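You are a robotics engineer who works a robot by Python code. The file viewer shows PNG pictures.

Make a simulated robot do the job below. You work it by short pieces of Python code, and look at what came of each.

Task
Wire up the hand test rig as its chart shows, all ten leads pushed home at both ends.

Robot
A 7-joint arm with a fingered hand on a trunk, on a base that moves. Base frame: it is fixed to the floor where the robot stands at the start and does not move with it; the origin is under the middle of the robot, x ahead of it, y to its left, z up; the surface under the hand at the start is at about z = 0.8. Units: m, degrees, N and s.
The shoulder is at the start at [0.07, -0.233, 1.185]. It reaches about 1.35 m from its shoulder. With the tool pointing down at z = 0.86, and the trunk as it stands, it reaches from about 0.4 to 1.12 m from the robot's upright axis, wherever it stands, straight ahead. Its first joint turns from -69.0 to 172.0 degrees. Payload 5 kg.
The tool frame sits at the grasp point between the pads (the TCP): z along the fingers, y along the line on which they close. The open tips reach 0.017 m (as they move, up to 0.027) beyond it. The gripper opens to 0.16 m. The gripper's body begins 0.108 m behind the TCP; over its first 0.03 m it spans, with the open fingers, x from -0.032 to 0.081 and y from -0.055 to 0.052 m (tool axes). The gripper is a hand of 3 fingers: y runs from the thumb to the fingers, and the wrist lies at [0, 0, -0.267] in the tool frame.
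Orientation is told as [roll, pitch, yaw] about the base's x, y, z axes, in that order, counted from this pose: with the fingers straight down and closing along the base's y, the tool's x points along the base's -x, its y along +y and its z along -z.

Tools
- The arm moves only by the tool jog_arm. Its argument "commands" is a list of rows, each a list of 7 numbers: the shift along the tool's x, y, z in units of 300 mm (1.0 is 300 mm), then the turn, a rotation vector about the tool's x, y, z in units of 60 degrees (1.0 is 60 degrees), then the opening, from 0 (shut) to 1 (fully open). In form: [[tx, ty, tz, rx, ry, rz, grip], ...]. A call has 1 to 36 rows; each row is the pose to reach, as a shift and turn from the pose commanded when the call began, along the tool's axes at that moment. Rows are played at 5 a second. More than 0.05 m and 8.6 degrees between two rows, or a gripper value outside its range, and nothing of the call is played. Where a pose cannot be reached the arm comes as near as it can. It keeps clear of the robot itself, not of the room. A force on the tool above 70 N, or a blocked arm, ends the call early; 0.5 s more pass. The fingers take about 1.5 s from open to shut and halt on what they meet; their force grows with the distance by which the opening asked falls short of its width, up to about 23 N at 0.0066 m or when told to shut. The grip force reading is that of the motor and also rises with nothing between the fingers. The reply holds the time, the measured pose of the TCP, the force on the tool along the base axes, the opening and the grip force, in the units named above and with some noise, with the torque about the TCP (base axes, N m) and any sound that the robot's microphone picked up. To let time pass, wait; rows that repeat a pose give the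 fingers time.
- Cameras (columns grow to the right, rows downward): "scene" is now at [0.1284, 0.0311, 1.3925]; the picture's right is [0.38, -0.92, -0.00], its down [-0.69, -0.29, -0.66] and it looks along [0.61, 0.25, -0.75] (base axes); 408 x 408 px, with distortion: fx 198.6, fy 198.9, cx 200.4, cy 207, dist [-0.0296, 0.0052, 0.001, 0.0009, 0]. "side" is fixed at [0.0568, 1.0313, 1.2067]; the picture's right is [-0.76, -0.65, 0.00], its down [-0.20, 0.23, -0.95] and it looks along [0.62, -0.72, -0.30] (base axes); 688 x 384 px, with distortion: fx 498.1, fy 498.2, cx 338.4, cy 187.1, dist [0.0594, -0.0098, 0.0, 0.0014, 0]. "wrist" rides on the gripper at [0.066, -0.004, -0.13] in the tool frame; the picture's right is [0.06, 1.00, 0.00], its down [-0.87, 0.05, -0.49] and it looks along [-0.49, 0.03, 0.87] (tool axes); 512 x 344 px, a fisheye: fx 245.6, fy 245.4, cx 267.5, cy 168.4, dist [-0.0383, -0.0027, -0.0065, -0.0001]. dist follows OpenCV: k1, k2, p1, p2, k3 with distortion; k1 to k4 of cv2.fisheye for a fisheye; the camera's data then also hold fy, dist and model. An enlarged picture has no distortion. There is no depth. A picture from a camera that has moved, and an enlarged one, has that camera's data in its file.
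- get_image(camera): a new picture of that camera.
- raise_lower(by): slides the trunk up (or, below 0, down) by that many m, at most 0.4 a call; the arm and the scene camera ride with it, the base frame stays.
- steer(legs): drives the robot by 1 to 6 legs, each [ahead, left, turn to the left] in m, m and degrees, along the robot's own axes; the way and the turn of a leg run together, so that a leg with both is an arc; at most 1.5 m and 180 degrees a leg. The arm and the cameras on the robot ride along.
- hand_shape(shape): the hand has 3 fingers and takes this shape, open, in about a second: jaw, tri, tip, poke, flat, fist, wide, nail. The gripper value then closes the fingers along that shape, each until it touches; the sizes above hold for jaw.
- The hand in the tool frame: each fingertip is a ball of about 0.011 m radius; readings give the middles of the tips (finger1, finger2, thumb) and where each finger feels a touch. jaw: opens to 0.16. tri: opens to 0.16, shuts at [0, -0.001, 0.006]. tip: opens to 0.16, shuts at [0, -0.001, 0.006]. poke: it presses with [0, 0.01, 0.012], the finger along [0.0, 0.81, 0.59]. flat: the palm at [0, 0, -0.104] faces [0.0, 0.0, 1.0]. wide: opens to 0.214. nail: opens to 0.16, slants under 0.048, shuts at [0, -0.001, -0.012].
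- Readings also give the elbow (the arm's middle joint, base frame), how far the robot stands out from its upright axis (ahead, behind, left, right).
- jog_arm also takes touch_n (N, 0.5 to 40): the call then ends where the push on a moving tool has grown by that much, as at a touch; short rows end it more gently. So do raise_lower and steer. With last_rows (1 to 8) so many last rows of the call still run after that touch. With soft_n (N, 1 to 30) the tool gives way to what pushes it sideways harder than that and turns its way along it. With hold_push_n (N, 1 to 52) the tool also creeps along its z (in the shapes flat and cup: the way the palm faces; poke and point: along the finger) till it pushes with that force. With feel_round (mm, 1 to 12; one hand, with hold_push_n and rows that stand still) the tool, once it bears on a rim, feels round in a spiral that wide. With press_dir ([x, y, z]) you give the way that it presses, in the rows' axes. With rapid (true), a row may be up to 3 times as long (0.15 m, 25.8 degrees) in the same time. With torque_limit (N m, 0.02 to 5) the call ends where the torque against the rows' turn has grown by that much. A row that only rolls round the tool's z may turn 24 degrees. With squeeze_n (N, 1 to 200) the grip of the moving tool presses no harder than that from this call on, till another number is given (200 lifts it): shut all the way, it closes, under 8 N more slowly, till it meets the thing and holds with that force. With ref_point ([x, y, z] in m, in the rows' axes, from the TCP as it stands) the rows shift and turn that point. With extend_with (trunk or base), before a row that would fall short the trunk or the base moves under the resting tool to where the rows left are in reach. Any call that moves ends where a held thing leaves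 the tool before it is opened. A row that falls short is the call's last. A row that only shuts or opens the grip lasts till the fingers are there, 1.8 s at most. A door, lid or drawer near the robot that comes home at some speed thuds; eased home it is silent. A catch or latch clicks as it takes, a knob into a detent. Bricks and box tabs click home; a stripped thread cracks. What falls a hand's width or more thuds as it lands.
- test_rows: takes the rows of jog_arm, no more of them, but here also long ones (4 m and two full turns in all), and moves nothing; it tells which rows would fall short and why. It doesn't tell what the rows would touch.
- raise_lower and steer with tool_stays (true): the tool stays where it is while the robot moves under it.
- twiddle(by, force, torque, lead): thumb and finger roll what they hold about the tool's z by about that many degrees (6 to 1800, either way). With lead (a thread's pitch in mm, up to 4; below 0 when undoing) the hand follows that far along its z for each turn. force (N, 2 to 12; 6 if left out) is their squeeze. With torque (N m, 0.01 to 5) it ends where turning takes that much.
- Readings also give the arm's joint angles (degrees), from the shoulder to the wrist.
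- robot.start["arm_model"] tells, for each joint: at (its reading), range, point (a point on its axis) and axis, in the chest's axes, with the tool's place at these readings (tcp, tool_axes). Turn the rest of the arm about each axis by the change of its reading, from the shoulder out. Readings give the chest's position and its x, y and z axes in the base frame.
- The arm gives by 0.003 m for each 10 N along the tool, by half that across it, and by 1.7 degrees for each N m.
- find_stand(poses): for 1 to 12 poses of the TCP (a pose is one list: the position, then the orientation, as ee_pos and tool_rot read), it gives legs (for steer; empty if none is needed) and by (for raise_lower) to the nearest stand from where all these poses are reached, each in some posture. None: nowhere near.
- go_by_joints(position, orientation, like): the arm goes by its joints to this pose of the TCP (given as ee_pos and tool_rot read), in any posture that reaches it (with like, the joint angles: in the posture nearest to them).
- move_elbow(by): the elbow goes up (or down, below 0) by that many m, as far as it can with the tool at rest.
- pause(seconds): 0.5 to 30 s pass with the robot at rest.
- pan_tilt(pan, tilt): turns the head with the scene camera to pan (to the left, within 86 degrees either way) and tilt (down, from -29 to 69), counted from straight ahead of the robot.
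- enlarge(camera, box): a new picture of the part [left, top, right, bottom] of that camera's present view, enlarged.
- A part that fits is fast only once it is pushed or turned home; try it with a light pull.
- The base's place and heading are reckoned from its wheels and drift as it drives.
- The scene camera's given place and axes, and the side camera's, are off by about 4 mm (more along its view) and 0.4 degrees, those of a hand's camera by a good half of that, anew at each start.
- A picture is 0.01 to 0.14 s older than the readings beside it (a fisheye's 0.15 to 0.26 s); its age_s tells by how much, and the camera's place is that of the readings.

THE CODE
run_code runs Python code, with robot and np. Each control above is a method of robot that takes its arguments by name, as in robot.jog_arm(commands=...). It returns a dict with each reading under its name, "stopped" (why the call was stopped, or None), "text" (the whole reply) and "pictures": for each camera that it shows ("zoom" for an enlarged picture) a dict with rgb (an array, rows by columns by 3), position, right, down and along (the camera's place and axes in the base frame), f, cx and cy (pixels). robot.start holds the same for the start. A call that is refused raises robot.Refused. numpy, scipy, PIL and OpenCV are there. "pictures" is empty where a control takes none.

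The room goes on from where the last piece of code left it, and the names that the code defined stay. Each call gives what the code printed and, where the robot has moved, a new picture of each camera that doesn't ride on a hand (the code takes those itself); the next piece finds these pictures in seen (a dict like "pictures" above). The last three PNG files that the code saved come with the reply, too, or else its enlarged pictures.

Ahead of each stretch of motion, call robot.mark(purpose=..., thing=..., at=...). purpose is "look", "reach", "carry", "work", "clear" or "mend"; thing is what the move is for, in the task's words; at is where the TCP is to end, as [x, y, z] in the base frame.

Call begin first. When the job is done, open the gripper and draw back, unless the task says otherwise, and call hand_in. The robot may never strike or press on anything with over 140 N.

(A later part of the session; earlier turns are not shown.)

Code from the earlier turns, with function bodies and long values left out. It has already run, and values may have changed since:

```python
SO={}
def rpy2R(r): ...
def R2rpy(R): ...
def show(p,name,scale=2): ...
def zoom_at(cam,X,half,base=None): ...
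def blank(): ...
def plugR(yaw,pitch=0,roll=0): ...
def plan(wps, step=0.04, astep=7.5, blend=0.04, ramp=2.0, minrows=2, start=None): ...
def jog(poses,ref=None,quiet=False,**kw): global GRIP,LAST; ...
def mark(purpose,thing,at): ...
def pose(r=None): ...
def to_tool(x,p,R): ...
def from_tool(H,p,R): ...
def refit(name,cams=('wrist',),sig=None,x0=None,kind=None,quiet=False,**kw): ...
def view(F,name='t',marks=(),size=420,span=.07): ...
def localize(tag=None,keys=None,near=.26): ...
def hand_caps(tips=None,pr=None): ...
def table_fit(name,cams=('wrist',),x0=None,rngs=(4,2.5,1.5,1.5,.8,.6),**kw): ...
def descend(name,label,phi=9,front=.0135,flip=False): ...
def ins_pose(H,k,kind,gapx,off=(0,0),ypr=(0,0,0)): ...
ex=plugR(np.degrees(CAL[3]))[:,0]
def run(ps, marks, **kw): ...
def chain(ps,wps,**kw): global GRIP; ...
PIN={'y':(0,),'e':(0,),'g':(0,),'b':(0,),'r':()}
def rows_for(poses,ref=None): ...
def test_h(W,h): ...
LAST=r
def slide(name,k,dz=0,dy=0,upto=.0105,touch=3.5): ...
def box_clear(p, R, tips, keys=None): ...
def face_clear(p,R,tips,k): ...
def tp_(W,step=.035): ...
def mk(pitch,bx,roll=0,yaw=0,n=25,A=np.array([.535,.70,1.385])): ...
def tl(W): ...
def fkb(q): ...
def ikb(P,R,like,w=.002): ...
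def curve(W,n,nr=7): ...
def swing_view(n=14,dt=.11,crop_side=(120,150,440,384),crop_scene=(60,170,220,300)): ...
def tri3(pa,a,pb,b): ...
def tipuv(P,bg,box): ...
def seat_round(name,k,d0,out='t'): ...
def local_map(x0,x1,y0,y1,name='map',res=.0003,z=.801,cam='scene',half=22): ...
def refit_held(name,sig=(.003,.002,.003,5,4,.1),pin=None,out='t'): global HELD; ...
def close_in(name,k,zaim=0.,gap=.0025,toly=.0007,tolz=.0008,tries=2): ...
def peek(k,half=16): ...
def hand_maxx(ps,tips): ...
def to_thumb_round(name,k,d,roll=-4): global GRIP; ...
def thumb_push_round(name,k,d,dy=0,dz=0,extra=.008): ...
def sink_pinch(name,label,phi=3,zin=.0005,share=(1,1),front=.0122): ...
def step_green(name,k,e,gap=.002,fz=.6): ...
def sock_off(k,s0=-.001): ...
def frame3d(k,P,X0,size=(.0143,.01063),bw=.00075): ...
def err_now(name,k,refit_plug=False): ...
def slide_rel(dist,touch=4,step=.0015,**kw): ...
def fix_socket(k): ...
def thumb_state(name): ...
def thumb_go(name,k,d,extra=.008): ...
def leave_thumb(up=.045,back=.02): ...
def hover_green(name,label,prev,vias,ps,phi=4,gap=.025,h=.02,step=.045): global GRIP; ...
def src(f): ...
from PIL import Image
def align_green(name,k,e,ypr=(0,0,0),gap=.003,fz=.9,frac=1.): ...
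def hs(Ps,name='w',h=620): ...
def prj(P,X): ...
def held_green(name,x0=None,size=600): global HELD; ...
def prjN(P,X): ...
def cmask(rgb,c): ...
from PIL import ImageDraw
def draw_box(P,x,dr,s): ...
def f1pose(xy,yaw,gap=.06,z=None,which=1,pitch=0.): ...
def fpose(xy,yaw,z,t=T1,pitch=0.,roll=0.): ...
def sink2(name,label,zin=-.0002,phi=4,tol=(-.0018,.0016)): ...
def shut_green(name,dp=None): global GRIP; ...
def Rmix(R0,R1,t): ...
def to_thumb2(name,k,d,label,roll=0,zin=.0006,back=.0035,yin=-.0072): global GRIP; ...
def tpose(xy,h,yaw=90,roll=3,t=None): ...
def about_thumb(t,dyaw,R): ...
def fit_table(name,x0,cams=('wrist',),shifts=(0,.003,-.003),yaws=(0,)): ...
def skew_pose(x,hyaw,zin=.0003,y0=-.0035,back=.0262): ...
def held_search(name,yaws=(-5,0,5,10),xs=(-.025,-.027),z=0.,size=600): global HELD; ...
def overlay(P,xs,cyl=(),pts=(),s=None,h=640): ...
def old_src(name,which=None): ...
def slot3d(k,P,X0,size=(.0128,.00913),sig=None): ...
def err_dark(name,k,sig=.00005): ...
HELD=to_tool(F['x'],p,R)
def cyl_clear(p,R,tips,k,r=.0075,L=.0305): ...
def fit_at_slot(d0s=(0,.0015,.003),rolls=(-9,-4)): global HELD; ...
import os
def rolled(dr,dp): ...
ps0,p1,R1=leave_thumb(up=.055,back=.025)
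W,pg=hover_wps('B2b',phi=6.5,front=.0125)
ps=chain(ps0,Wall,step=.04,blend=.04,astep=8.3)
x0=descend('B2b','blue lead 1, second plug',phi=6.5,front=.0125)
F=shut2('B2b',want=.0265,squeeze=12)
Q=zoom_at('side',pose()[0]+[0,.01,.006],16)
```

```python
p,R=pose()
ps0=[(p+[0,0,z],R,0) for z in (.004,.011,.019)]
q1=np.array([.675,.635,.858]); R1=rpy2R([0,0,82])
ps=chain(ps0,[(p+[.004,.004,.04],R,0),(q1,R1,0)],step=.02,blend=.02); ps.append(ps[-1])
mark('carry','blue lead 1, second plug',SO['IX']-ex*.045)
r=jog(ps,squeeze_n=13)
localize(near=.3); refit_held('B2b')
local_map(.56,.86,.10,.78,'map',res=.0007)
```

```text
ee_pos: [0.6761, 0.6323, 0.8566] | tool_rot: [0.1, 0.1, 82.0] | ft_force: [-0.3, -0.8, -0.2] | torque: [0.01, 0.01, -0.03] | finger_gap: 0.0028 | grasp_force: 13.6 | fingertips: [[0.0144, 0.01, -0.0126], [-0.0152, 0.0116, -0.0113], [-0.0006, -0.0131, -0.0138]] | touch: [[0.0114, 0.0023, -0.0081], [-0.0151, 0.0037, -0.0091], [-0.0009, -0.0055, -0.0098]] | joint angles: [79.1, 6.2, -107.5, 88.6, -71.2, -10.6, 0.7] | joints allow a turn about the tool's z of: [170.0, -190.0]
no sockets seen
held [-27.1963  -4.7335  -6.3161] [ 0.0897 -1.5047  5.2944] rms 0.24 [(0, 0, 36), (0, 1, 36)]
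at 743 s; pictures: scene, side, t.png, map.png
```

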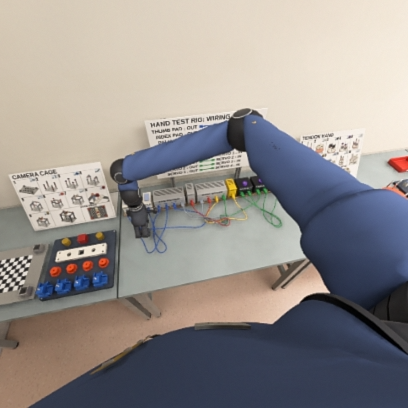

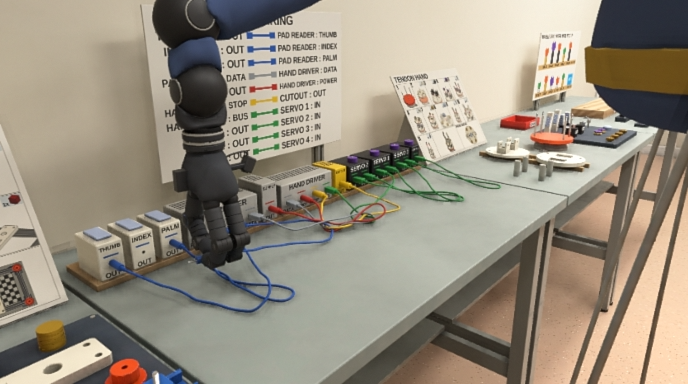

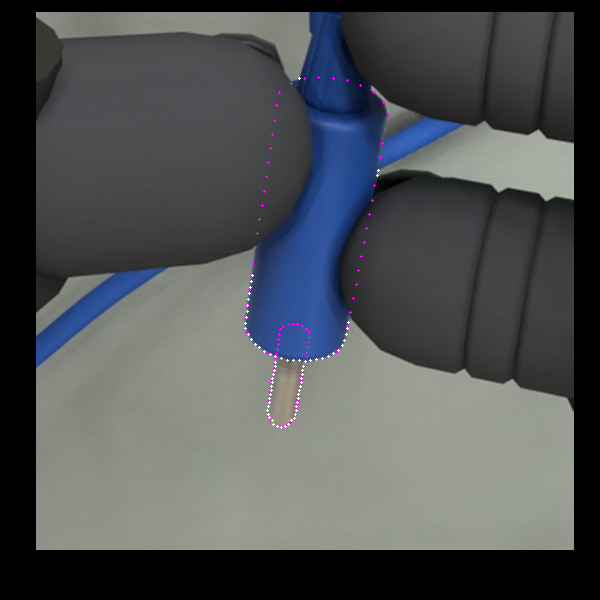

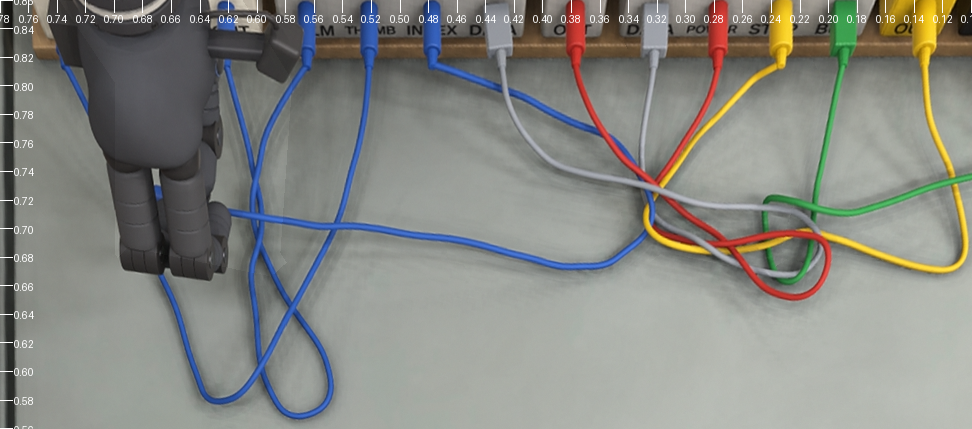

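```python
tips=LAST['fingertips']
for roll in (-6,-3,0,3,6):
    out=[]
    for gx in (.005,-.005,-.0134):
        pi,Ri=ins_pose(HELD,'IX','b',gx,(0,0),(0,0,roll)); out.append((box_clear(pi,Ri,tips,['TH','PA']),face_clear(pi,Ri,tips,'IX')))
    print(roll,pi,R2rpy(Ri),out)
pi,Ri=ins_pose(HELD,'IX','b',.005,(0,0),(0,0,0))
W=[(np.array([.705,.695,.866]),rpy2R([0,0,58]),0),(np.array([.725,.69,.872]),rpy2R([0,0,25]),0),(pi+[-.035,0,.03],Ri,0),(pi+[-.015,0,.003],Ri,0),(pi,Ri,0)]
ps=plan(W,step=.02,blend=.03)
for q,Q,_ in ps: print(q,round(R2rpy(Q)[2]),box_clear(q,Q,tips,['TH','PA']))
print(robot.test_rows(commands=rows_for(ps,pose()))['text'])
blank()
```

```text
-6 [0.7957 0.6708 0.8336] [-5.7498  2.0349  5.3872] [({'TH': -0.7, 'PA': 9.5}, 19.9), ({'TH': -1.3, 'PA': 6.9}, 9.9), ({'TH': -1.3, 'PA': 6.8}, 1.5)]
-3 [0.7957 0.6711 0.8337] [-2.7603  1.7648  5.4864] [({'TH': 0.9, 'PA': 7.7}, 20.1), ({'TH': 0.4, 'PA': 5.1}, 10.1), ({'TH': 0.4, 'PA': 5.0}, 1.8)]
0 [0.7957 0.6714 0.8338] [0.2282 1.49   5.5713] [({'TH': 2.7, 'PA': 6.0}, 20.5), ({'TH': 2.3, 'PA': 3.4}, 10.6), ({'TH': 2.3, 'PA': 3.3}, 2.2)]
3 [0.7957 0.6716 0.834 ] [3.2161 1.211  5.6417] [({'TH': 4.6, 'PA': 4.4}, 20.6), ({'TH': 4.2, 'PA': 1.8}, 10.6), ({'TH': 4.2, 'PA': 1.7}, 2.2)]
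6 [0.7957 0.6719 0.8341] [6.2033 0.9288 5.6975] [({'TH': 6.6, 'PA': 2.9}, 20.6), ({'TH': 6.2, 'PA': 0.2}, 10.6), ({'TH': 6.2, 'PA': 0.2}, 2.2)]
[0.6776 0.6364 0.8574] 80 {}
[0.684  0.65   0.8594] 75 {}
[0.6923 0.6679 0.862 ] 68 {}
[0.7001 0.6827 0.8644] 61 {}
[0.7065 0.6912 0.8664] 54 {}
[0.7117 0.6933 0.868 ] 47 {}
[0.7163 0.6922 0.8694] 39 {}
[0.7209 0.6909 0.8706] 32 {}
[0.7261 0.6877 0.8705] 24 {}
[0.7322 0.6822 0.8686] 17 {}
[0.739  0.6753 0.8651] 10 {}
[0.7482 0.6716 0.8558] 6 {}
[0.7599 0.6713 0.8405] 6 {'TH': 11.4, 'PA': 15.4}
[0.7726 0.6713 0.8348] 6 {'TH': 4.9, 'PA': 7.0}
[0.7773 0.6713 0.8338] 6 {'TH': 2.7, 'PA': 6.0}
every row is in reach
fingertips at the last pose, as now bent (base frame): [[0.763, 0.681, 0.848], [0.793, 0.685, 0.846], [0.781, 0.658, 0.849]]
at 743 s; pictures: scene, side, z.png
```

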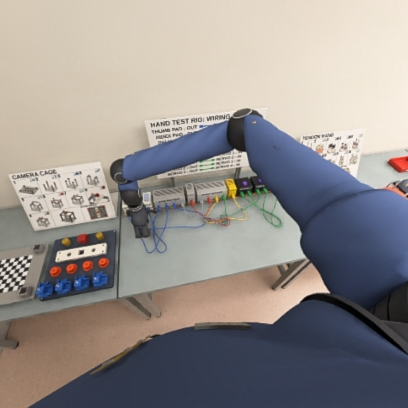

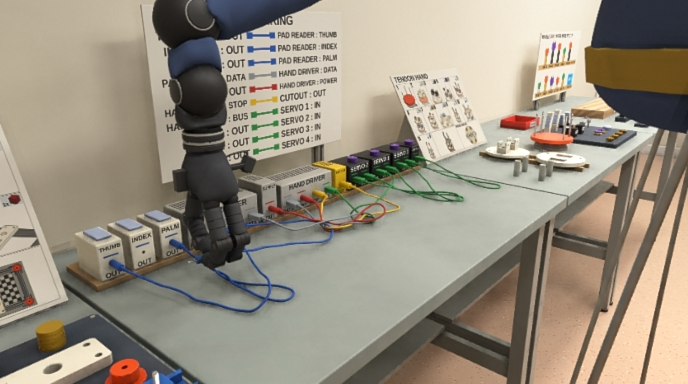

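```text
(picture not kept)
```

```python
pi,Ri=ins_pose(HELD,'IX','b',.006,(0,0),(0,0,0))
W=[(np.array([.705,.695,.866]),rpy2R([0,0,58]),0),(np.array([.725,.69,.872]),rpy2R([0,0,25]),0),(pi+[-.035,0,.03],Ri,0),(pi+[-.015,0,.003],Ri,0),(pi,Ri,0)]
ps=plan(W,step=.016,astep=6.5,blend=.03); ps+=[ps[-1]]*2
mark('carry','blue lead 1, second plug',pi); r=jog(ps,squeeze_n=13)
localize(near=.3); refit_held('B2b'); print('tip',tip_err('B2b','IX')*1e3, from_tool(HELD,*pose()))
local_map(.56,.86,.10,.78,'map',res=.0007)
```

```text
ee_pos: [0.7768, 0.672, 0.8356] | tool_rot: [0.5, 1.2, 5.2] | ft_force: [0.1, -0.5, 1.1] | mean force: [-0.09, -0.14, 0.12] | torque: [0.01, 0.01, 0.04] | finger_gap: 0.0005 | grasp_force: 12.7 | fingertips: [[0.0148, 0.0088, -0.0108], [-0.0151, 0.0114, -0.0107], [-0.0001, -0.0144, -0.0131]] | touch: [[0.0108, 0.0017, -0.004], [-0.0151, 0.0028, -0.0088], [-0.0035, -0.0057, -0.0058]] | joint angles: [77.9, -1.0, -107.3, 66.9, -69.7, -3.5, 63.9] | joints allow a turn about the tool's z of: [110.0, -260.0]
loc ['IX'] [-0.4  0.3 -0.4] [0.01 0.03 0.01] res 0.01
held [-27.7831  -5.1376  -5.3183] [ 0.0973 -5.0144  5.0551] rms 0.32 [(0, 0, 40), (0, 1, 37)]
tip [-3.2241  0.7556  1.0268] [0.8068 0.67   0.8396 0.1967 3.4744 0.2625]
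at 747 s; pictures: scene, side, t.png, map.png
```

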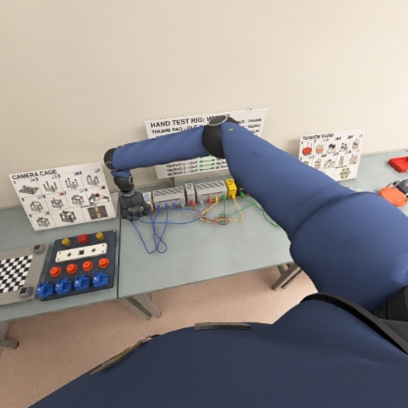

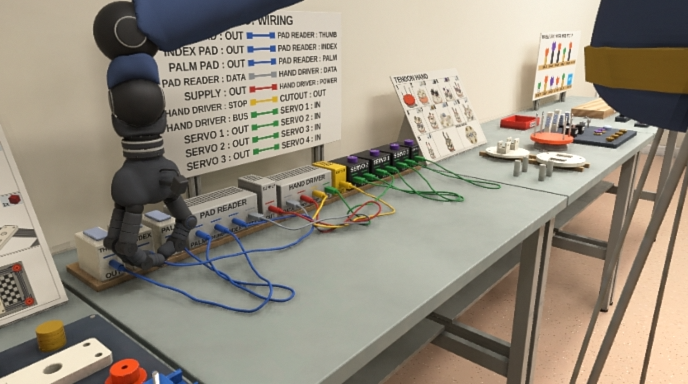

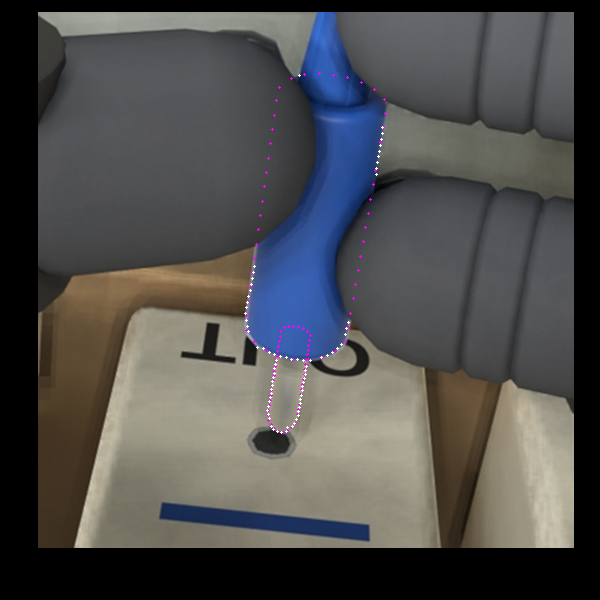

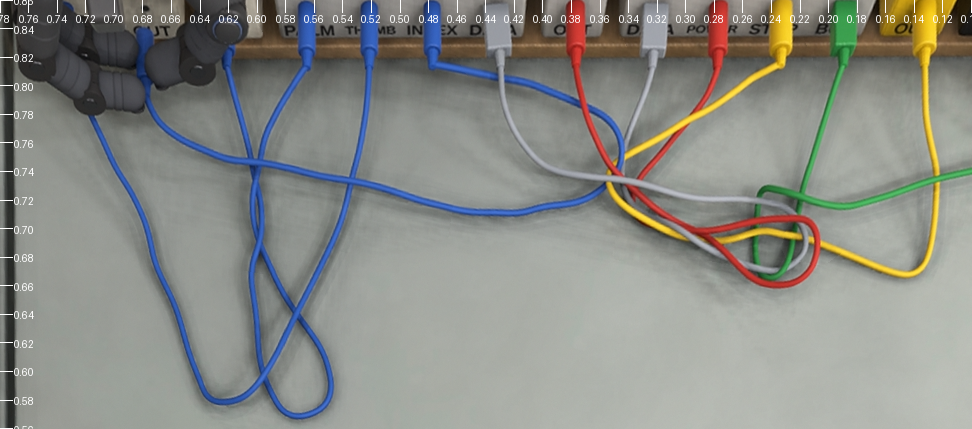

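```python
print(old_src('align_green'))
x=from_tool(HELD,*pose())
def ovl_round(P,x,h=500):
    im=Image.fromarray(P['rgb']); s=h/im.height; im=im.resize((int(im.width*s),h),Image.LANCZOS); dr=ImageDraw.Draw(im); Rp=plugR(*x[3:]); a=np.linspace(0,2*np.pi,25)
    for t,r_ in ((0,.00593),(-.0307,.00593),(.0134,.0003),(0,.00175),(.0118,.00175)):
        X=x[:3]+np.c_[np.full(25,t),r_*np.cos(a),r_*np.sin(a)]@Rp.T; dr.line([tuple(u) for u in (prjN(P,X)+.5)*s],fill=(255,0,255))
    u=(prjN(P,SO['IX'][None])[0]+.5)*s; dr.ellipse([u[0]-3,u[1]-3,u[0]+3,u[1]+3],outline='red')
    return np.array(im)
Q=zoom_at('side',SO['IX']-ex*.025,22); S=zoom_at('scene',SO['IX']-ex*.025,14)
Image.fromarray(np.hstack([ovl_round(Q,x),ovl_round(S,x)])).save('w.png')
```

```text
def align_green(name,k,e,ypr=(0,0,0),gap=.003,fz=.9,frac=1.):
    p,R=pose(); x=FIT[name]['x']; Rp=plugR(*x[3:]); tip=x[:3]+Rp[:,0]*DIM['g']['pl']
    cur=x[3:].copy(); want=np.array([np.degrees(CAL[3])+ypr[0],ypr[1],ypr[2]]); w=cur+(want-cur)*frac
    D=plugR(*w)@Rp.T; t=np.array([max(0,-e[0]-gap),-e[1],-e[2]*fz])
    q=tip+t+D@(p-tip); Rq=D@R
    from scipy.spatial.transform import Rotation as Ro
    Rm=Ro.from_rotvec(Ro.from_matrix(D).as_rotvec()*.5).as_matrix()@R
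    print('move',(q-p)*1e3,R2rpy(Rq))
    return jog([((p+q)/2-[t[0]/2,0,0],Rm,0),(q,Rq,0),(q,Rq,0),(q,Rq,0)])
at 747 s; pictures: w.png
```

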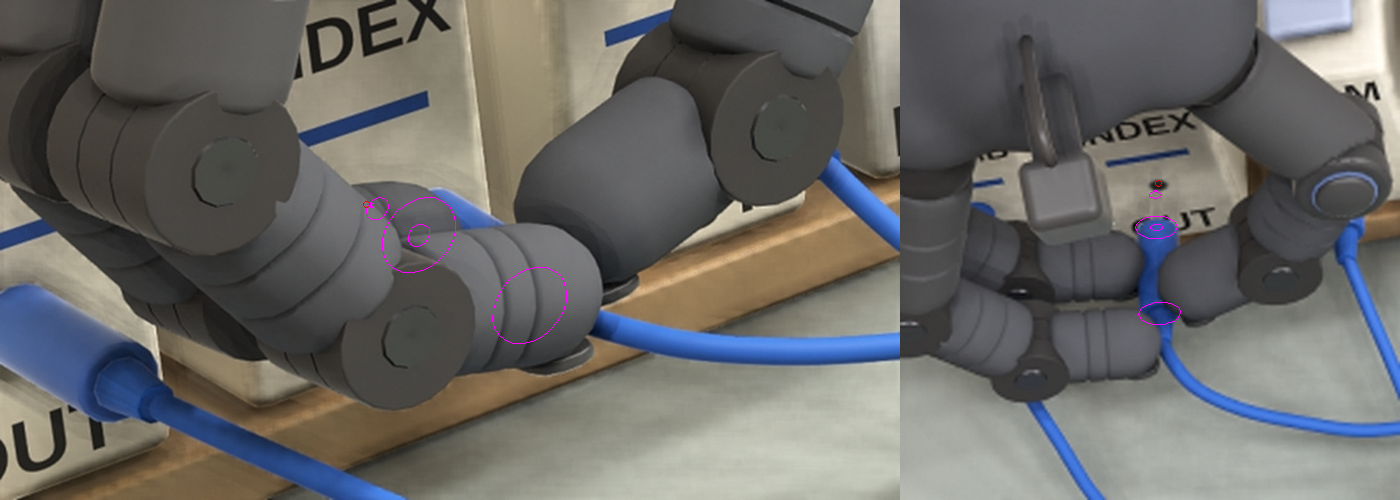

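```python
def ovl_rounds(P,xs,h=500):
    im=Image.fromarray(P['rgb']); s=h/im.height; im=im.resize((int(im.width*s),h),Image.LANCZOS); dr=ImageDraw.Draw(im); a=np.linspace(0,2*np.pi,25)
    for x in xs:
      Rp=plugR(*x[3:])
      for t,r_ in ((0,.00593),(-.0307,.00593),(.0134,.0003),(-.0427,.0022)):
        X=x[:3]+np.c_[np.full(25,t),r_*np.cos(a),r_*np.sin(a)]@Rp.T; dr.line([tuple(u) for u in (prjN(P,X)+.5)*s],fill=(255,0,255))
    return np.array(im)
Q=zoom_at('side',SO['IX']-ex*.03,32)
Image.fromarray(ovl_rounds(Q,[x,np.r_[SO['TH'],0.3,0,0],np.r_[SO['PA'],.3,0,0]],h=700)).save('w.png')
F=refit('B2b',('wrist',),x0=x,sig=(.004,.002,.004,5,6,.1),rngs=(1.5,1,.8,.6),pin=PIN['b'],quiet=True); print(F['x'],F['rms'],F['n'],F.get('sd'))
peek('IX',24); os.rename('w.png','w2.png'); Image.fromarray(ovl_rounds(Q,[x,np.r_[SO['TH'],0.3,0,0],np.r_[SO['PA'],.3,0,0]],h=700)).save('w.png')
```

```text
[0.8069 0.6699 0.8395 0.1505 3.5909 0.2619] 0.30410319678746967 [(0, 0, 40), (0, 1, 38)] [0.0004 0.     0.0005 0.1479 0.6518 0.1   ]
at 747 s; pictures: w2.png, w.png
```

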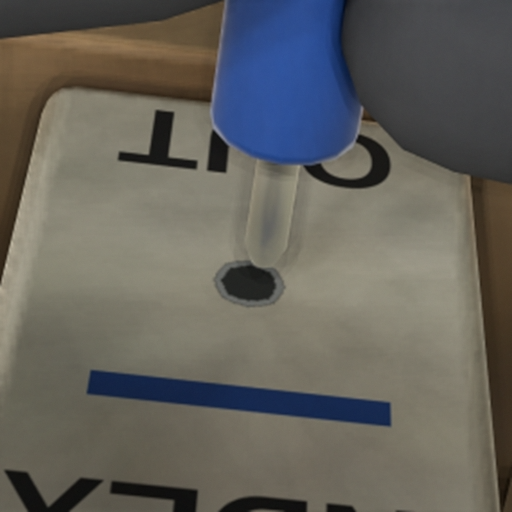

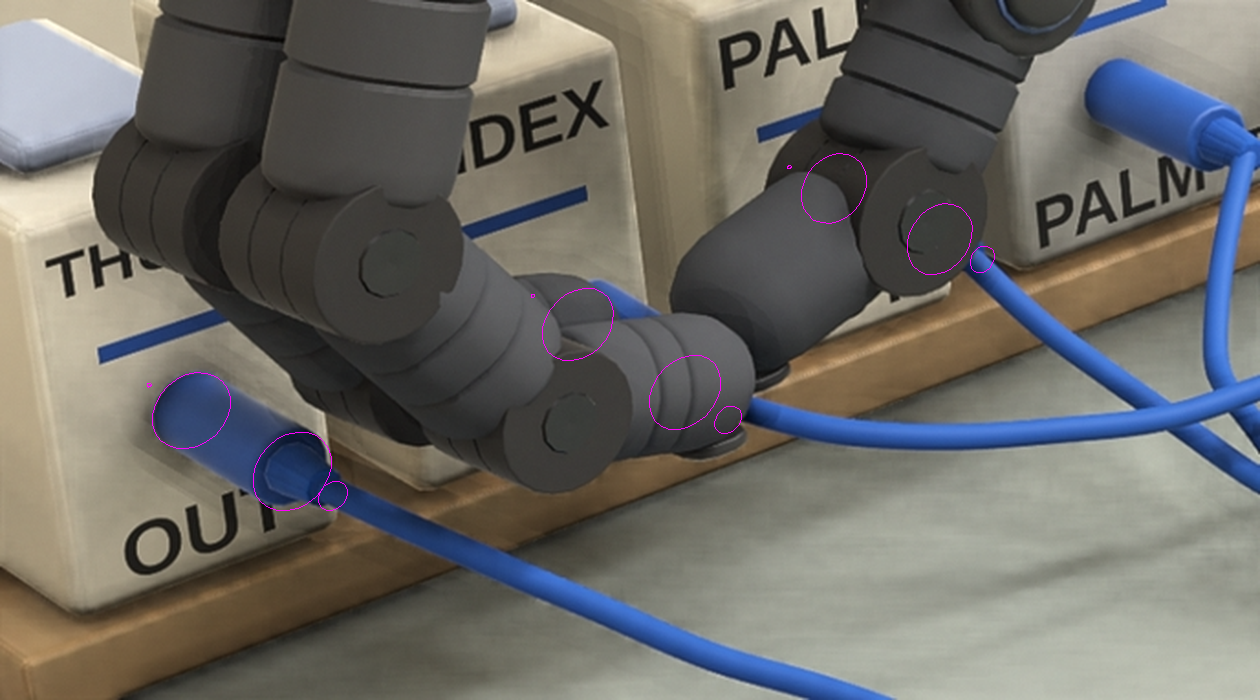

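```python
Q=zoom_at('side',x[:3]-ex*.014+[0,0,.002],12); Wp=zoom_at('wrist',x[:3],24); c=np.array(Wp['position'])
im=Image.fromarray(Q['rgb']); s=700/im.height; im=im.resize((int(im.width*s),700),Image.LANCZOS); dr=ImageDraw.Draw(im); a=np.linspace(0,2*np.pi,40)
los=(c-x[:3])/np.linalg.norm(c-x[:3]); print(los)
for sh,col in ((0,(255,0,255)),(.002,(255,255,0)),(.004,(0,255,0))):
    xx=x.copy(); xx[:3]+=los*sh; Rp=plugR(*xx[3:])
    rings=[]
    for t,r_ in ((0,.00593),(-.0307,.00593),(-.0427,.0022)):
        U=(prjN(Q,xx[:3]+np.c_[np.full(40,t),r_*np.cos(a),r_*np.sin(a)]@Rp.T)+.5)*s; rings.append(U)
        if t!=-.0307: dr.line([tuple(u) for u in U],fill=col)
    dv=rings[1].mean(0)-rings[0].mean(0); nn=np.array([dv[1],-dv[0]]); i=np.argmax(rings[0]@nn); dr.line([tuple(rings[0][i]),tuple(rings[1][i])],fill=col)
im.save('w.png')
```

```text
[-0.5861 -0.0549  0.8084]
at 747 s; pictures: w.png
```

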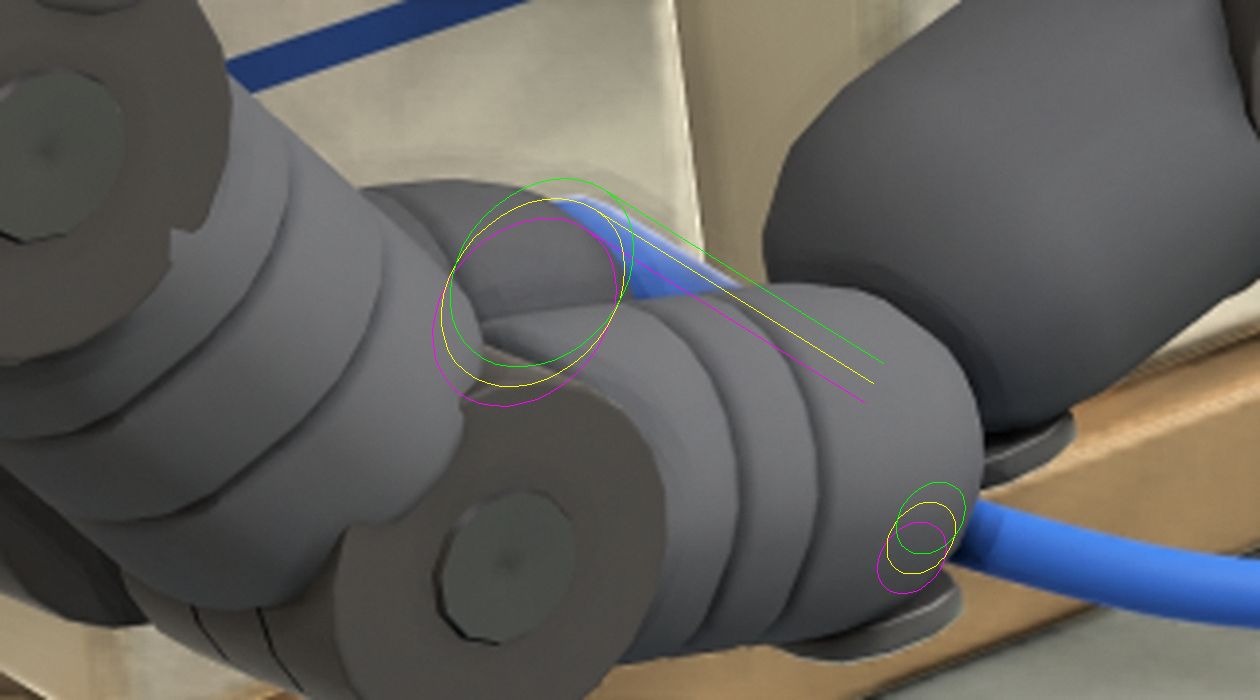

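```python
x1=x.copy(); x1[:3]+=los*.0026
F=refit('B2b',('wrist',),x0=x1,sig=(.003,.002,.00003,5,3,.1),rngs=(1.5,1,.8,.6),pin=PIN['b'],quiet=True); print(F['x'],F['rms'],F['n'])
HELD=to_tool(F['x'],*pose()); print(HELD[0]*1e3,R2rpy(HELD[1]),'tip',tip_err('B2b','IX')*1e3,pose()[0]); view(F,'t',size=600,marks=[SO['IX']])
```

```text
[0.8052 0.6698 0.8417 0.4089 2.741  0.2627] 0.1961604900612205 [(0, 0, 40), (0, 1, 36)]
[-26.0521  -5.1484  -7.3716] [ 0.1024 -4.2796  4.8472] tip [-4.8825  0.6303  2.9533] [0.7785 0.6726 0.8351]
at 747 s; pictures: t.png
```

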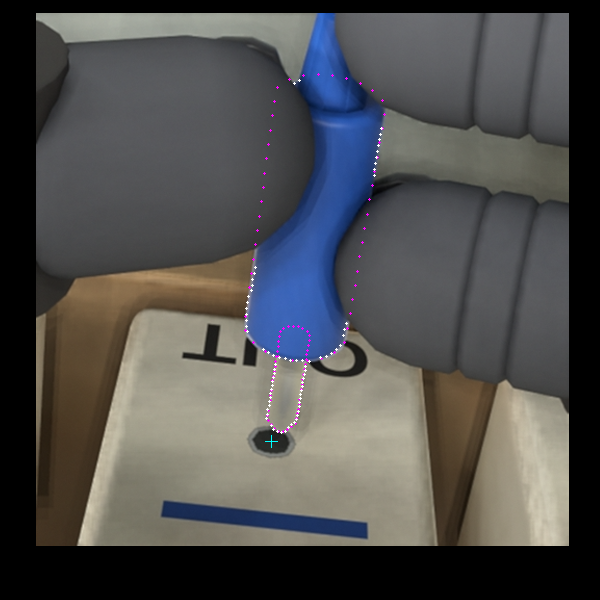

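```python
tips=LAST['fingertips']
for pit in (0,1,2.7):
    pi,Ri=ins_pose(HELD,'IX','b',-.0134,(0,0),(0,pit,0)); print(pit,pi,R2rpy(Ri),box_clear(pi,Ri,tips,['TH','PA']),face_clear(pi,Ri,tips,'IX'))
pi,Ri=ins_pose(HELD,'IX','b',.002,(0,0),(0,1.0,0)); p,R=pose(); print((pi-p)*1e3)
mark('work','blue lead 1, second plug',pi+ex*.0154)
r=jog([(np.r_[p[0]+.0008,pi[1:]],Rmix(R,Ri,.7),0),(pi,Ri,0),(pi,Ri,0)])
localize(near=.3); x=from_tool(HELD,*pose())
F=refit('B2b',('wrist',),x0=x,sig=(.003,.002,.0002,5,3,.1),rngs=(1.5,1,.8,.6),pin=PIN['b'],quiet=True); print(F['x'],F['rms'],F['n'])
HELD=to_tool(F['x'],*pose()); print(HELD[0]*1e3,R2rpy(HELD[1]),'tip',tip_err('B2b','IX')*1e3,pose()[0])
def side_edge(x,shs=((-.0015,(255,0,255)),(0,(255,255,0)),(.0015,(0,255,0))),h=560):
    Q=zoom_at('side',x[:3]-ex*.008+[0,0,.002],12)
    im=Image.fromarray(Q['rgb']); s=h/im.height; im=im.resize((int(im.width*s),h),Image.LANCZOS); dr=ImageDraw.Draw(im); a=np.linspace(0,2*np.pi,40)
    for sh,col in shs:
        xx=x.copy(); xx[:3]+=los*sh; Rp=plugR(*xx[3:]); rings=[(prjN(Q,xx[:3]+np.c_[np.full(40,t),.00593*np.cos(a),.00593*np.sin(a)]@Rp.T)+.5)*s for t in (0,-.0307)]
        if sh==0: dr.line([tuple(u) for u in rings[0]],fill=col)
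        dv=rings[1].mean(0)-rings[0].mean(0); nn=np.array([dv[1],-dv[0]]); i=np.argmax(rings[0]@nn); dr.line([tuple(rings[0][i]),tuple(rings[1][i])],fill=col)
    im.save('s.png')
side_edge(F['x']); peek('IX')
```

```text
0 [0.7965 0.6721 0.834 ] [0.4646 4.2556 5.141 ] {'TH': 1.3, 'PA': 2.4} -1.3
1 [0.7966 0.6721 0.8333] [0.3796 3.2592 5.1354] {'TH': 1.0, 'PA': 2.0} -0.7
2.7 [0.7968 0.6721 0.8322] [0.2355 1.5653 5.1294] {'TH': 0.5, 'PA': 1.5} 0.5
[ 2.6895 -0.5471 -1.7492]
  ee_pos: [0.7819, 0.6719, 0.8337] | tool_rot: [0.5, 2.9, 5.2] | ft_force: [0.6, -0.8, 0.3] | torque: [-0.05, 0.03, 0.02] | finger_gap: 0.0005 | grasp_force: 12.9 | fingertips: [[0.0148, 0.0088, -0.0108], [-0.0151, 0.0114, -0.0107], [-0.0001, -0.0144, -0.0131]] | touch: [[0.0107, 0.0017, -0.0035], [-0.0142, 0.0028, -0.0076], [-0.0025, -0.006, -0.0058]] | joint angles: [77.7, -1.7, -107.2, 64.6, -70.4, -1.6, 62.4] | joints allow a turn about the tool's z of: [120.0, -260.0]
loc ['IX'] [-0.8  0.1 -0.6] [0.   0.06 0.01] res 0.02
[0.8074 0.6693 0.839  0.4963 1.1691 0.2324] 0.23724099323683462 [(0, 0, 42), (0, 1, 37)]
[-26.1783  -5.1385  -7.2321] [ 0.1053 -4.2062  4.7881] tip [-2.5796  0.1591 -0.1321] [0.7806 0.672  0.8332]
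at 747 s; pictures: scene, side, s.png, w.png
```

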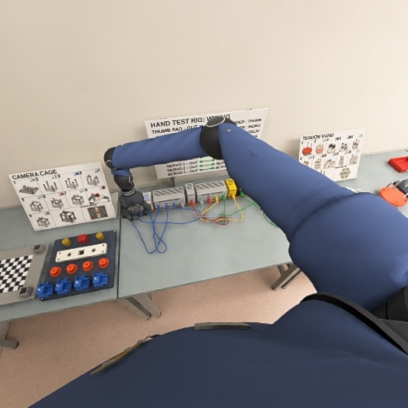

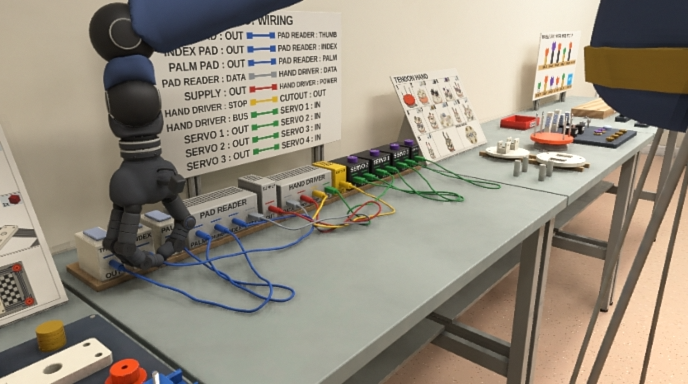

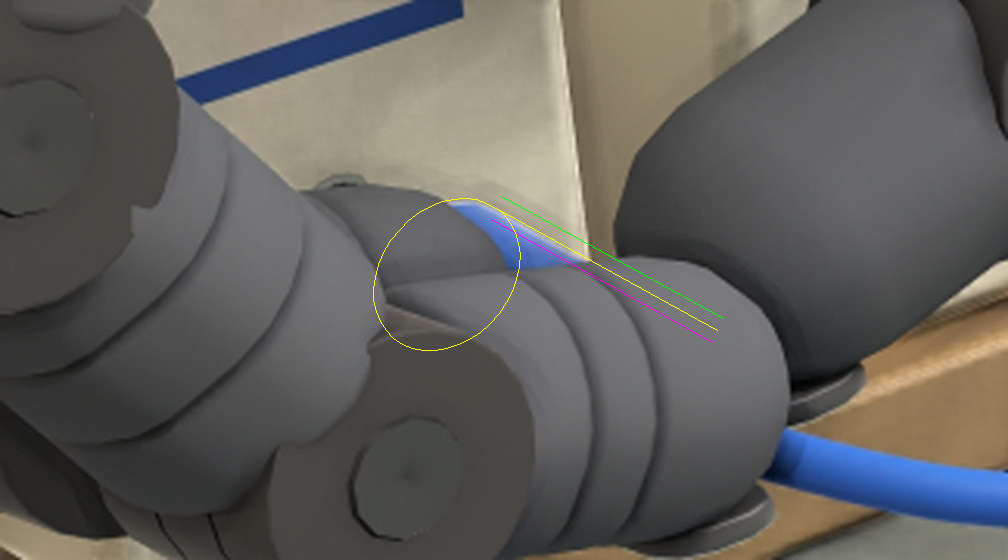

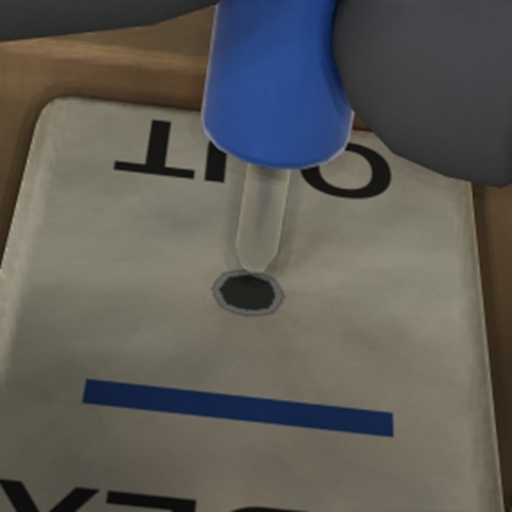

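```python
d=slide('B2b','IX',dz=.0002,dy=-.0001,upto=.009,touch=4.5)
peek('IX'); d=seat_round('B2b','IX',d)
```

```text
ee_pos: [0.7911, 0.6716, 0.8335] | tool_rot: [0.5, 2.9, 5.3] | ft_force: [-4.9, 0.4, -0.4] | torque: [0.02, 0.0, 0.0] | finger_gap: 0.0006 | grasp_force: 12.7 | fingertips: [[0.0148, 0.0088, -0.0108], [-0.0151, 0.0114, -0.0107], [-0.0001, -0.0144, -0.0131]] | touch: [[0.0113, 0.0018, -0.0045], [-0.0138, 0.0034, -0.008], [-0.002, -0.0056, -0.0057]] | joint angles: [77.7, -2.1, -107.4, 62.7, -70.3, -0.9, 61.1] | joints allow a turn about the tool's z of: [120.0, -260.0]
depth by pose 9.1
no sockets seen
depth 8.8 off [-4.5826 -1.3867 -0.1161] in tool [-25.9708  -4.2883  -7.2388] rear [ 4.6421 -2.7297 -5.5315] ypr [2.3907 0.313  0.0008] rms 0.32 [(0, 0, 42)]
at 749 s; pictures: scene, side, w.png, t.png
```

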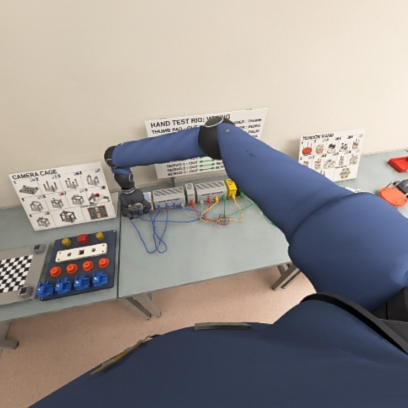

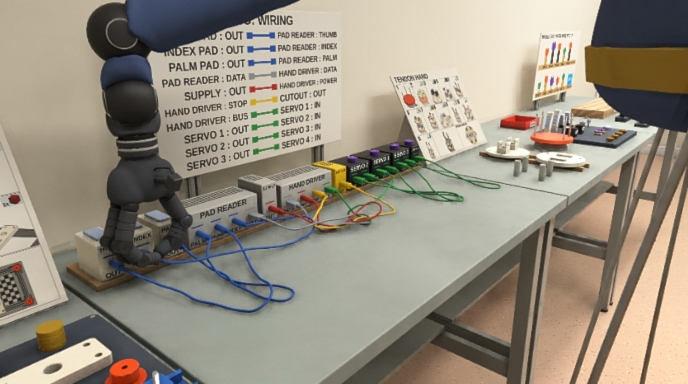

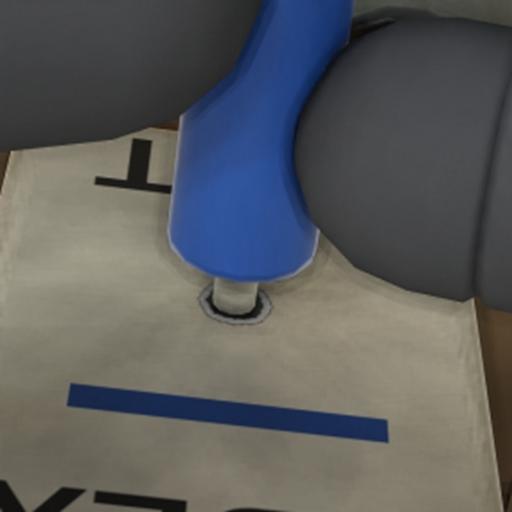

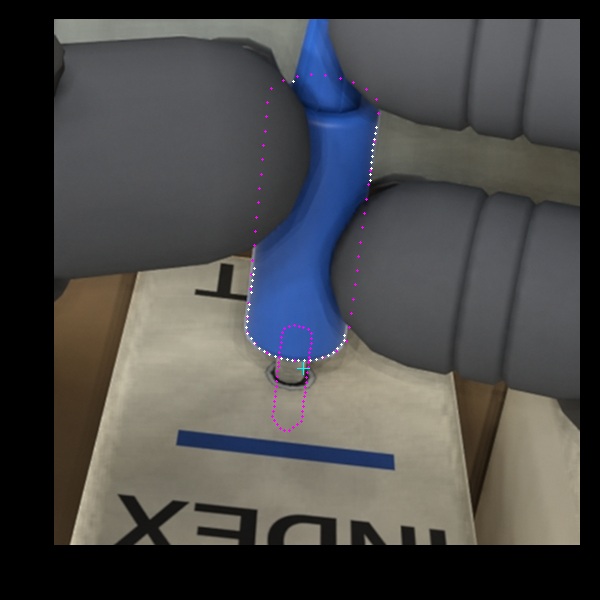

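```python
ok=press('B2b','IX',.0085,over=.007); print(ok)
peek('IX'); d=seat_round('B2b','IX',.0134 if ok else .009)
```

```text
ee_pos: [0.7977, 0.672, 0.8339] | tool_rot: [0.5, 2.9, 5.3] | ft_force: [-19.1, -1.7, 3.6] | torque: [0.02, -0.11, -0.06] | finger_gap: 0.0004 | grasp_force: 22.8 | fingertips: [[0.0148, 0.0088, -0.0108], [-0.0148, 0.0102, -0.0116], [-0.0001, -0.0144, -0.0131]] | touch: [[0.0119, 0.0011, -0.0038], [-0.0144, 0.0032, -0.0083], [-0.0027, -0.006, -0.0062]] | joint angles: [77.6, -2.8, -107.5, 60.6, -70.4, -0.2, 59.8] | joints allow a turn about the tool's z of: [120.0, -250.0] | heard: snap
True
no sockets seen
depth 14.2 off [ 0.8484  0.0747 -0.0914] in tool [-25.0787  -4.9061  -8.4484] rear [ 5.5036 -2.7917 -6.7932] ypr [1.4341 0.1251 0.0003] rms 0.23 [(0, 0, 41)]
at 751 s; pictures: scene, side, w.png, t.png
```

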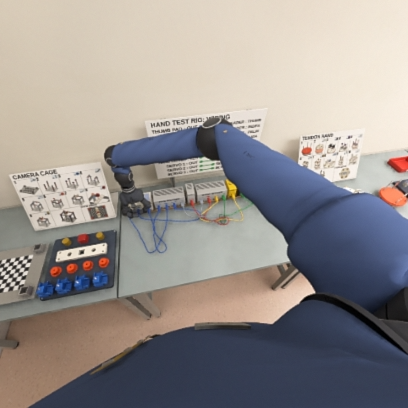

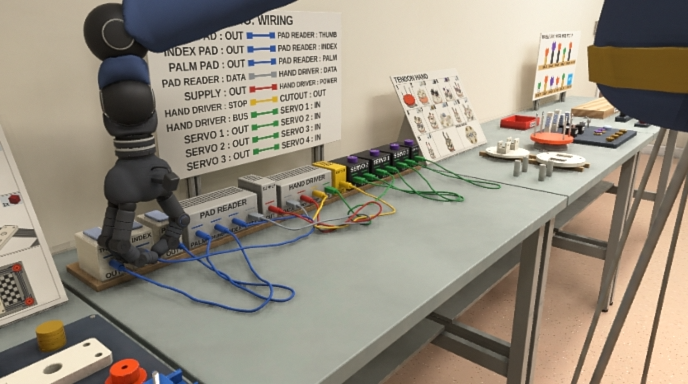

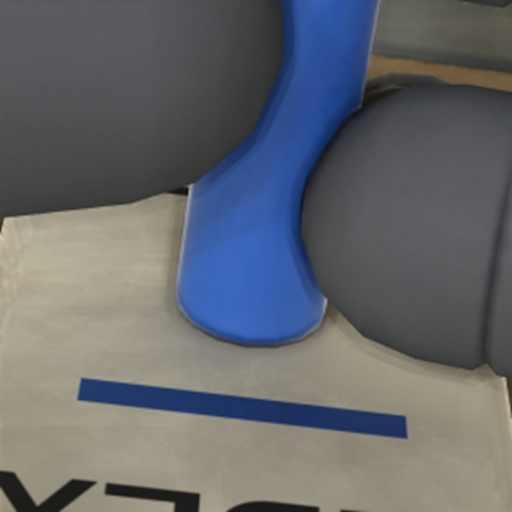

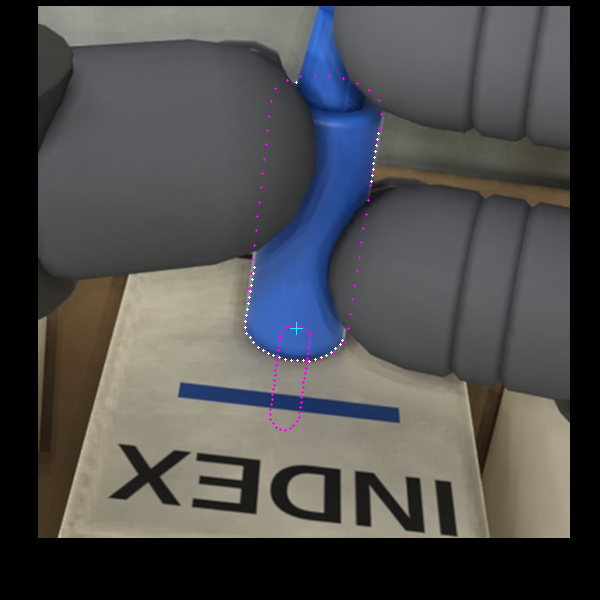

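```python
p,R=pose(); u=-R[:,2]
def tips_real(gap): return [[.015,gap/2+.0103,-.0125],[-.015,gap/2+.0103,-.0115],[0,-gap/2-.0123,-.013]]
print('now',box_clear(p,R,LAST['fingertips'],['TH','PA','IX']))
cand=[(p+[-.0005,-.0006,0],.0065),(p+[-.003,-.001,.0005],.009),(p+[-.007,-.001,.003],.012),(p+[-.010,-.001,.008],.014),(p+[-.013,-.001,.017],.014),(p+[-.018,-.001,.032],.016)]
for q,g_ in cand: print((q-p)*1e3,g_,box_clear(q,R,tips_real(g_),['TH','PA','IX']))
print(robot.start['text'][:600])
blank()
```

```text
now {'TH': 2.1, 'PA': 1.2, 'IX': -4.2}
[-0.5 -0.6  0. ] 0.0065 {'TH': -0.1, 'PA': -0.3, 'IX': -2.7}
[-3.  -1.   0.5] 0.009 {'TH': -0.4, 'PA': -1.4, 'IX': -1.0}
[-7. -1.  3.] 0.012 {'TH': 0.5, 'PA': -0.8, 'IX': 1.4}
[-10.  -1.   8.] 0.014 {'TH': 4.2, 'PA': 2.6, 'IX': 5.2}
[-13.  -1.  17.] 0.014 {'TH': 12.5, 'PA': 10.8, 'IX': 11.8}
[-18.  -1.  32.] 0.016 {}
time_s: 0.0
ee_pos: [0.4187, 0.4144, 1.0776]
tool_rot: [0.0, 0.1, 0.1]
ft_force: [0.4, 0.0, -0.4]
torque: [0.06, -0.01, -0.02]
finger_gap: 0.1601
grasp_force: 0.1
shape: jaw
fingertips: [[0.0145, 0.0903, 0.0075], [-0.0148, 0.0906, 0.0069], [0.0005, -0.092, 0.0055]]
joint angles: [120.8, -19.8, -83.2, 93.2, -83.7, 28.3, 116.3]
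elbow: [0.5113, -0.0093, 1.4537]
trunk travel left (down, up): [-0.575, 0.365]
robot x, y, heading: [-0.0007, -0.0012, 0.1]
stands out: [0.614, 0.28, 0.517, 0.321]
chest position: [0.0045, 0.0006, 1.1843]
chest axes: [[1.0, 0.0, -0.0036], [0.0, 1.0, -0.0005], [0.0036, 0.0
at 751 s; pictures: z.png
```

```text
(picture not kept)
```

```python
ps0=[(q,R,g_/.16) for q,g_ in cand]
pe=np.array([.56,.60,1.03]); Re=rpy2R([0,0,0])
ps=chain(ps0,[(p+[-.05,-.003,.085],R,.2),(pe,Re,1.0)],step=.04,blend=.04); ps.append(ps[-1])
print(robot.test_rows(commands=rows_for(ps,pose()))['text'][:100])
r=run(ps,{0:('clear','blue lead 1, second plug',pe)}); print(r['finger_gap'],r['text'].count('heard'))
A=zoom_at('side',[.80,.60,.84],62); show(A,'a',1.6)
B=zoom_at('side',[.80,.30,.84],40); show(B,'b',1.6)
C=zoom_at('side',[.80,-.03,.84],28); show(C,'c',1.6)
```

```text
every row is in reach
fingertips at the last pose, as now bent (base frame): [[0.55, 0.611, 1.043], 
at [0.5602, 0.6034, 1.0313] [-0.1, 0.0, -0.3] [0.8, -0.3, 0.1] [97.4, 8.5, -109.5, 115.6, -70.6, -1.3, 106.2] [[0.0149, 0.0917, 0.0059], [-0.015, 0.0901, 0.0058], [0.0, -0.0909, 0.0053]]
0.1582 0
at 755 s; pictures: scene, side, a.png, b.png, c.png
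```

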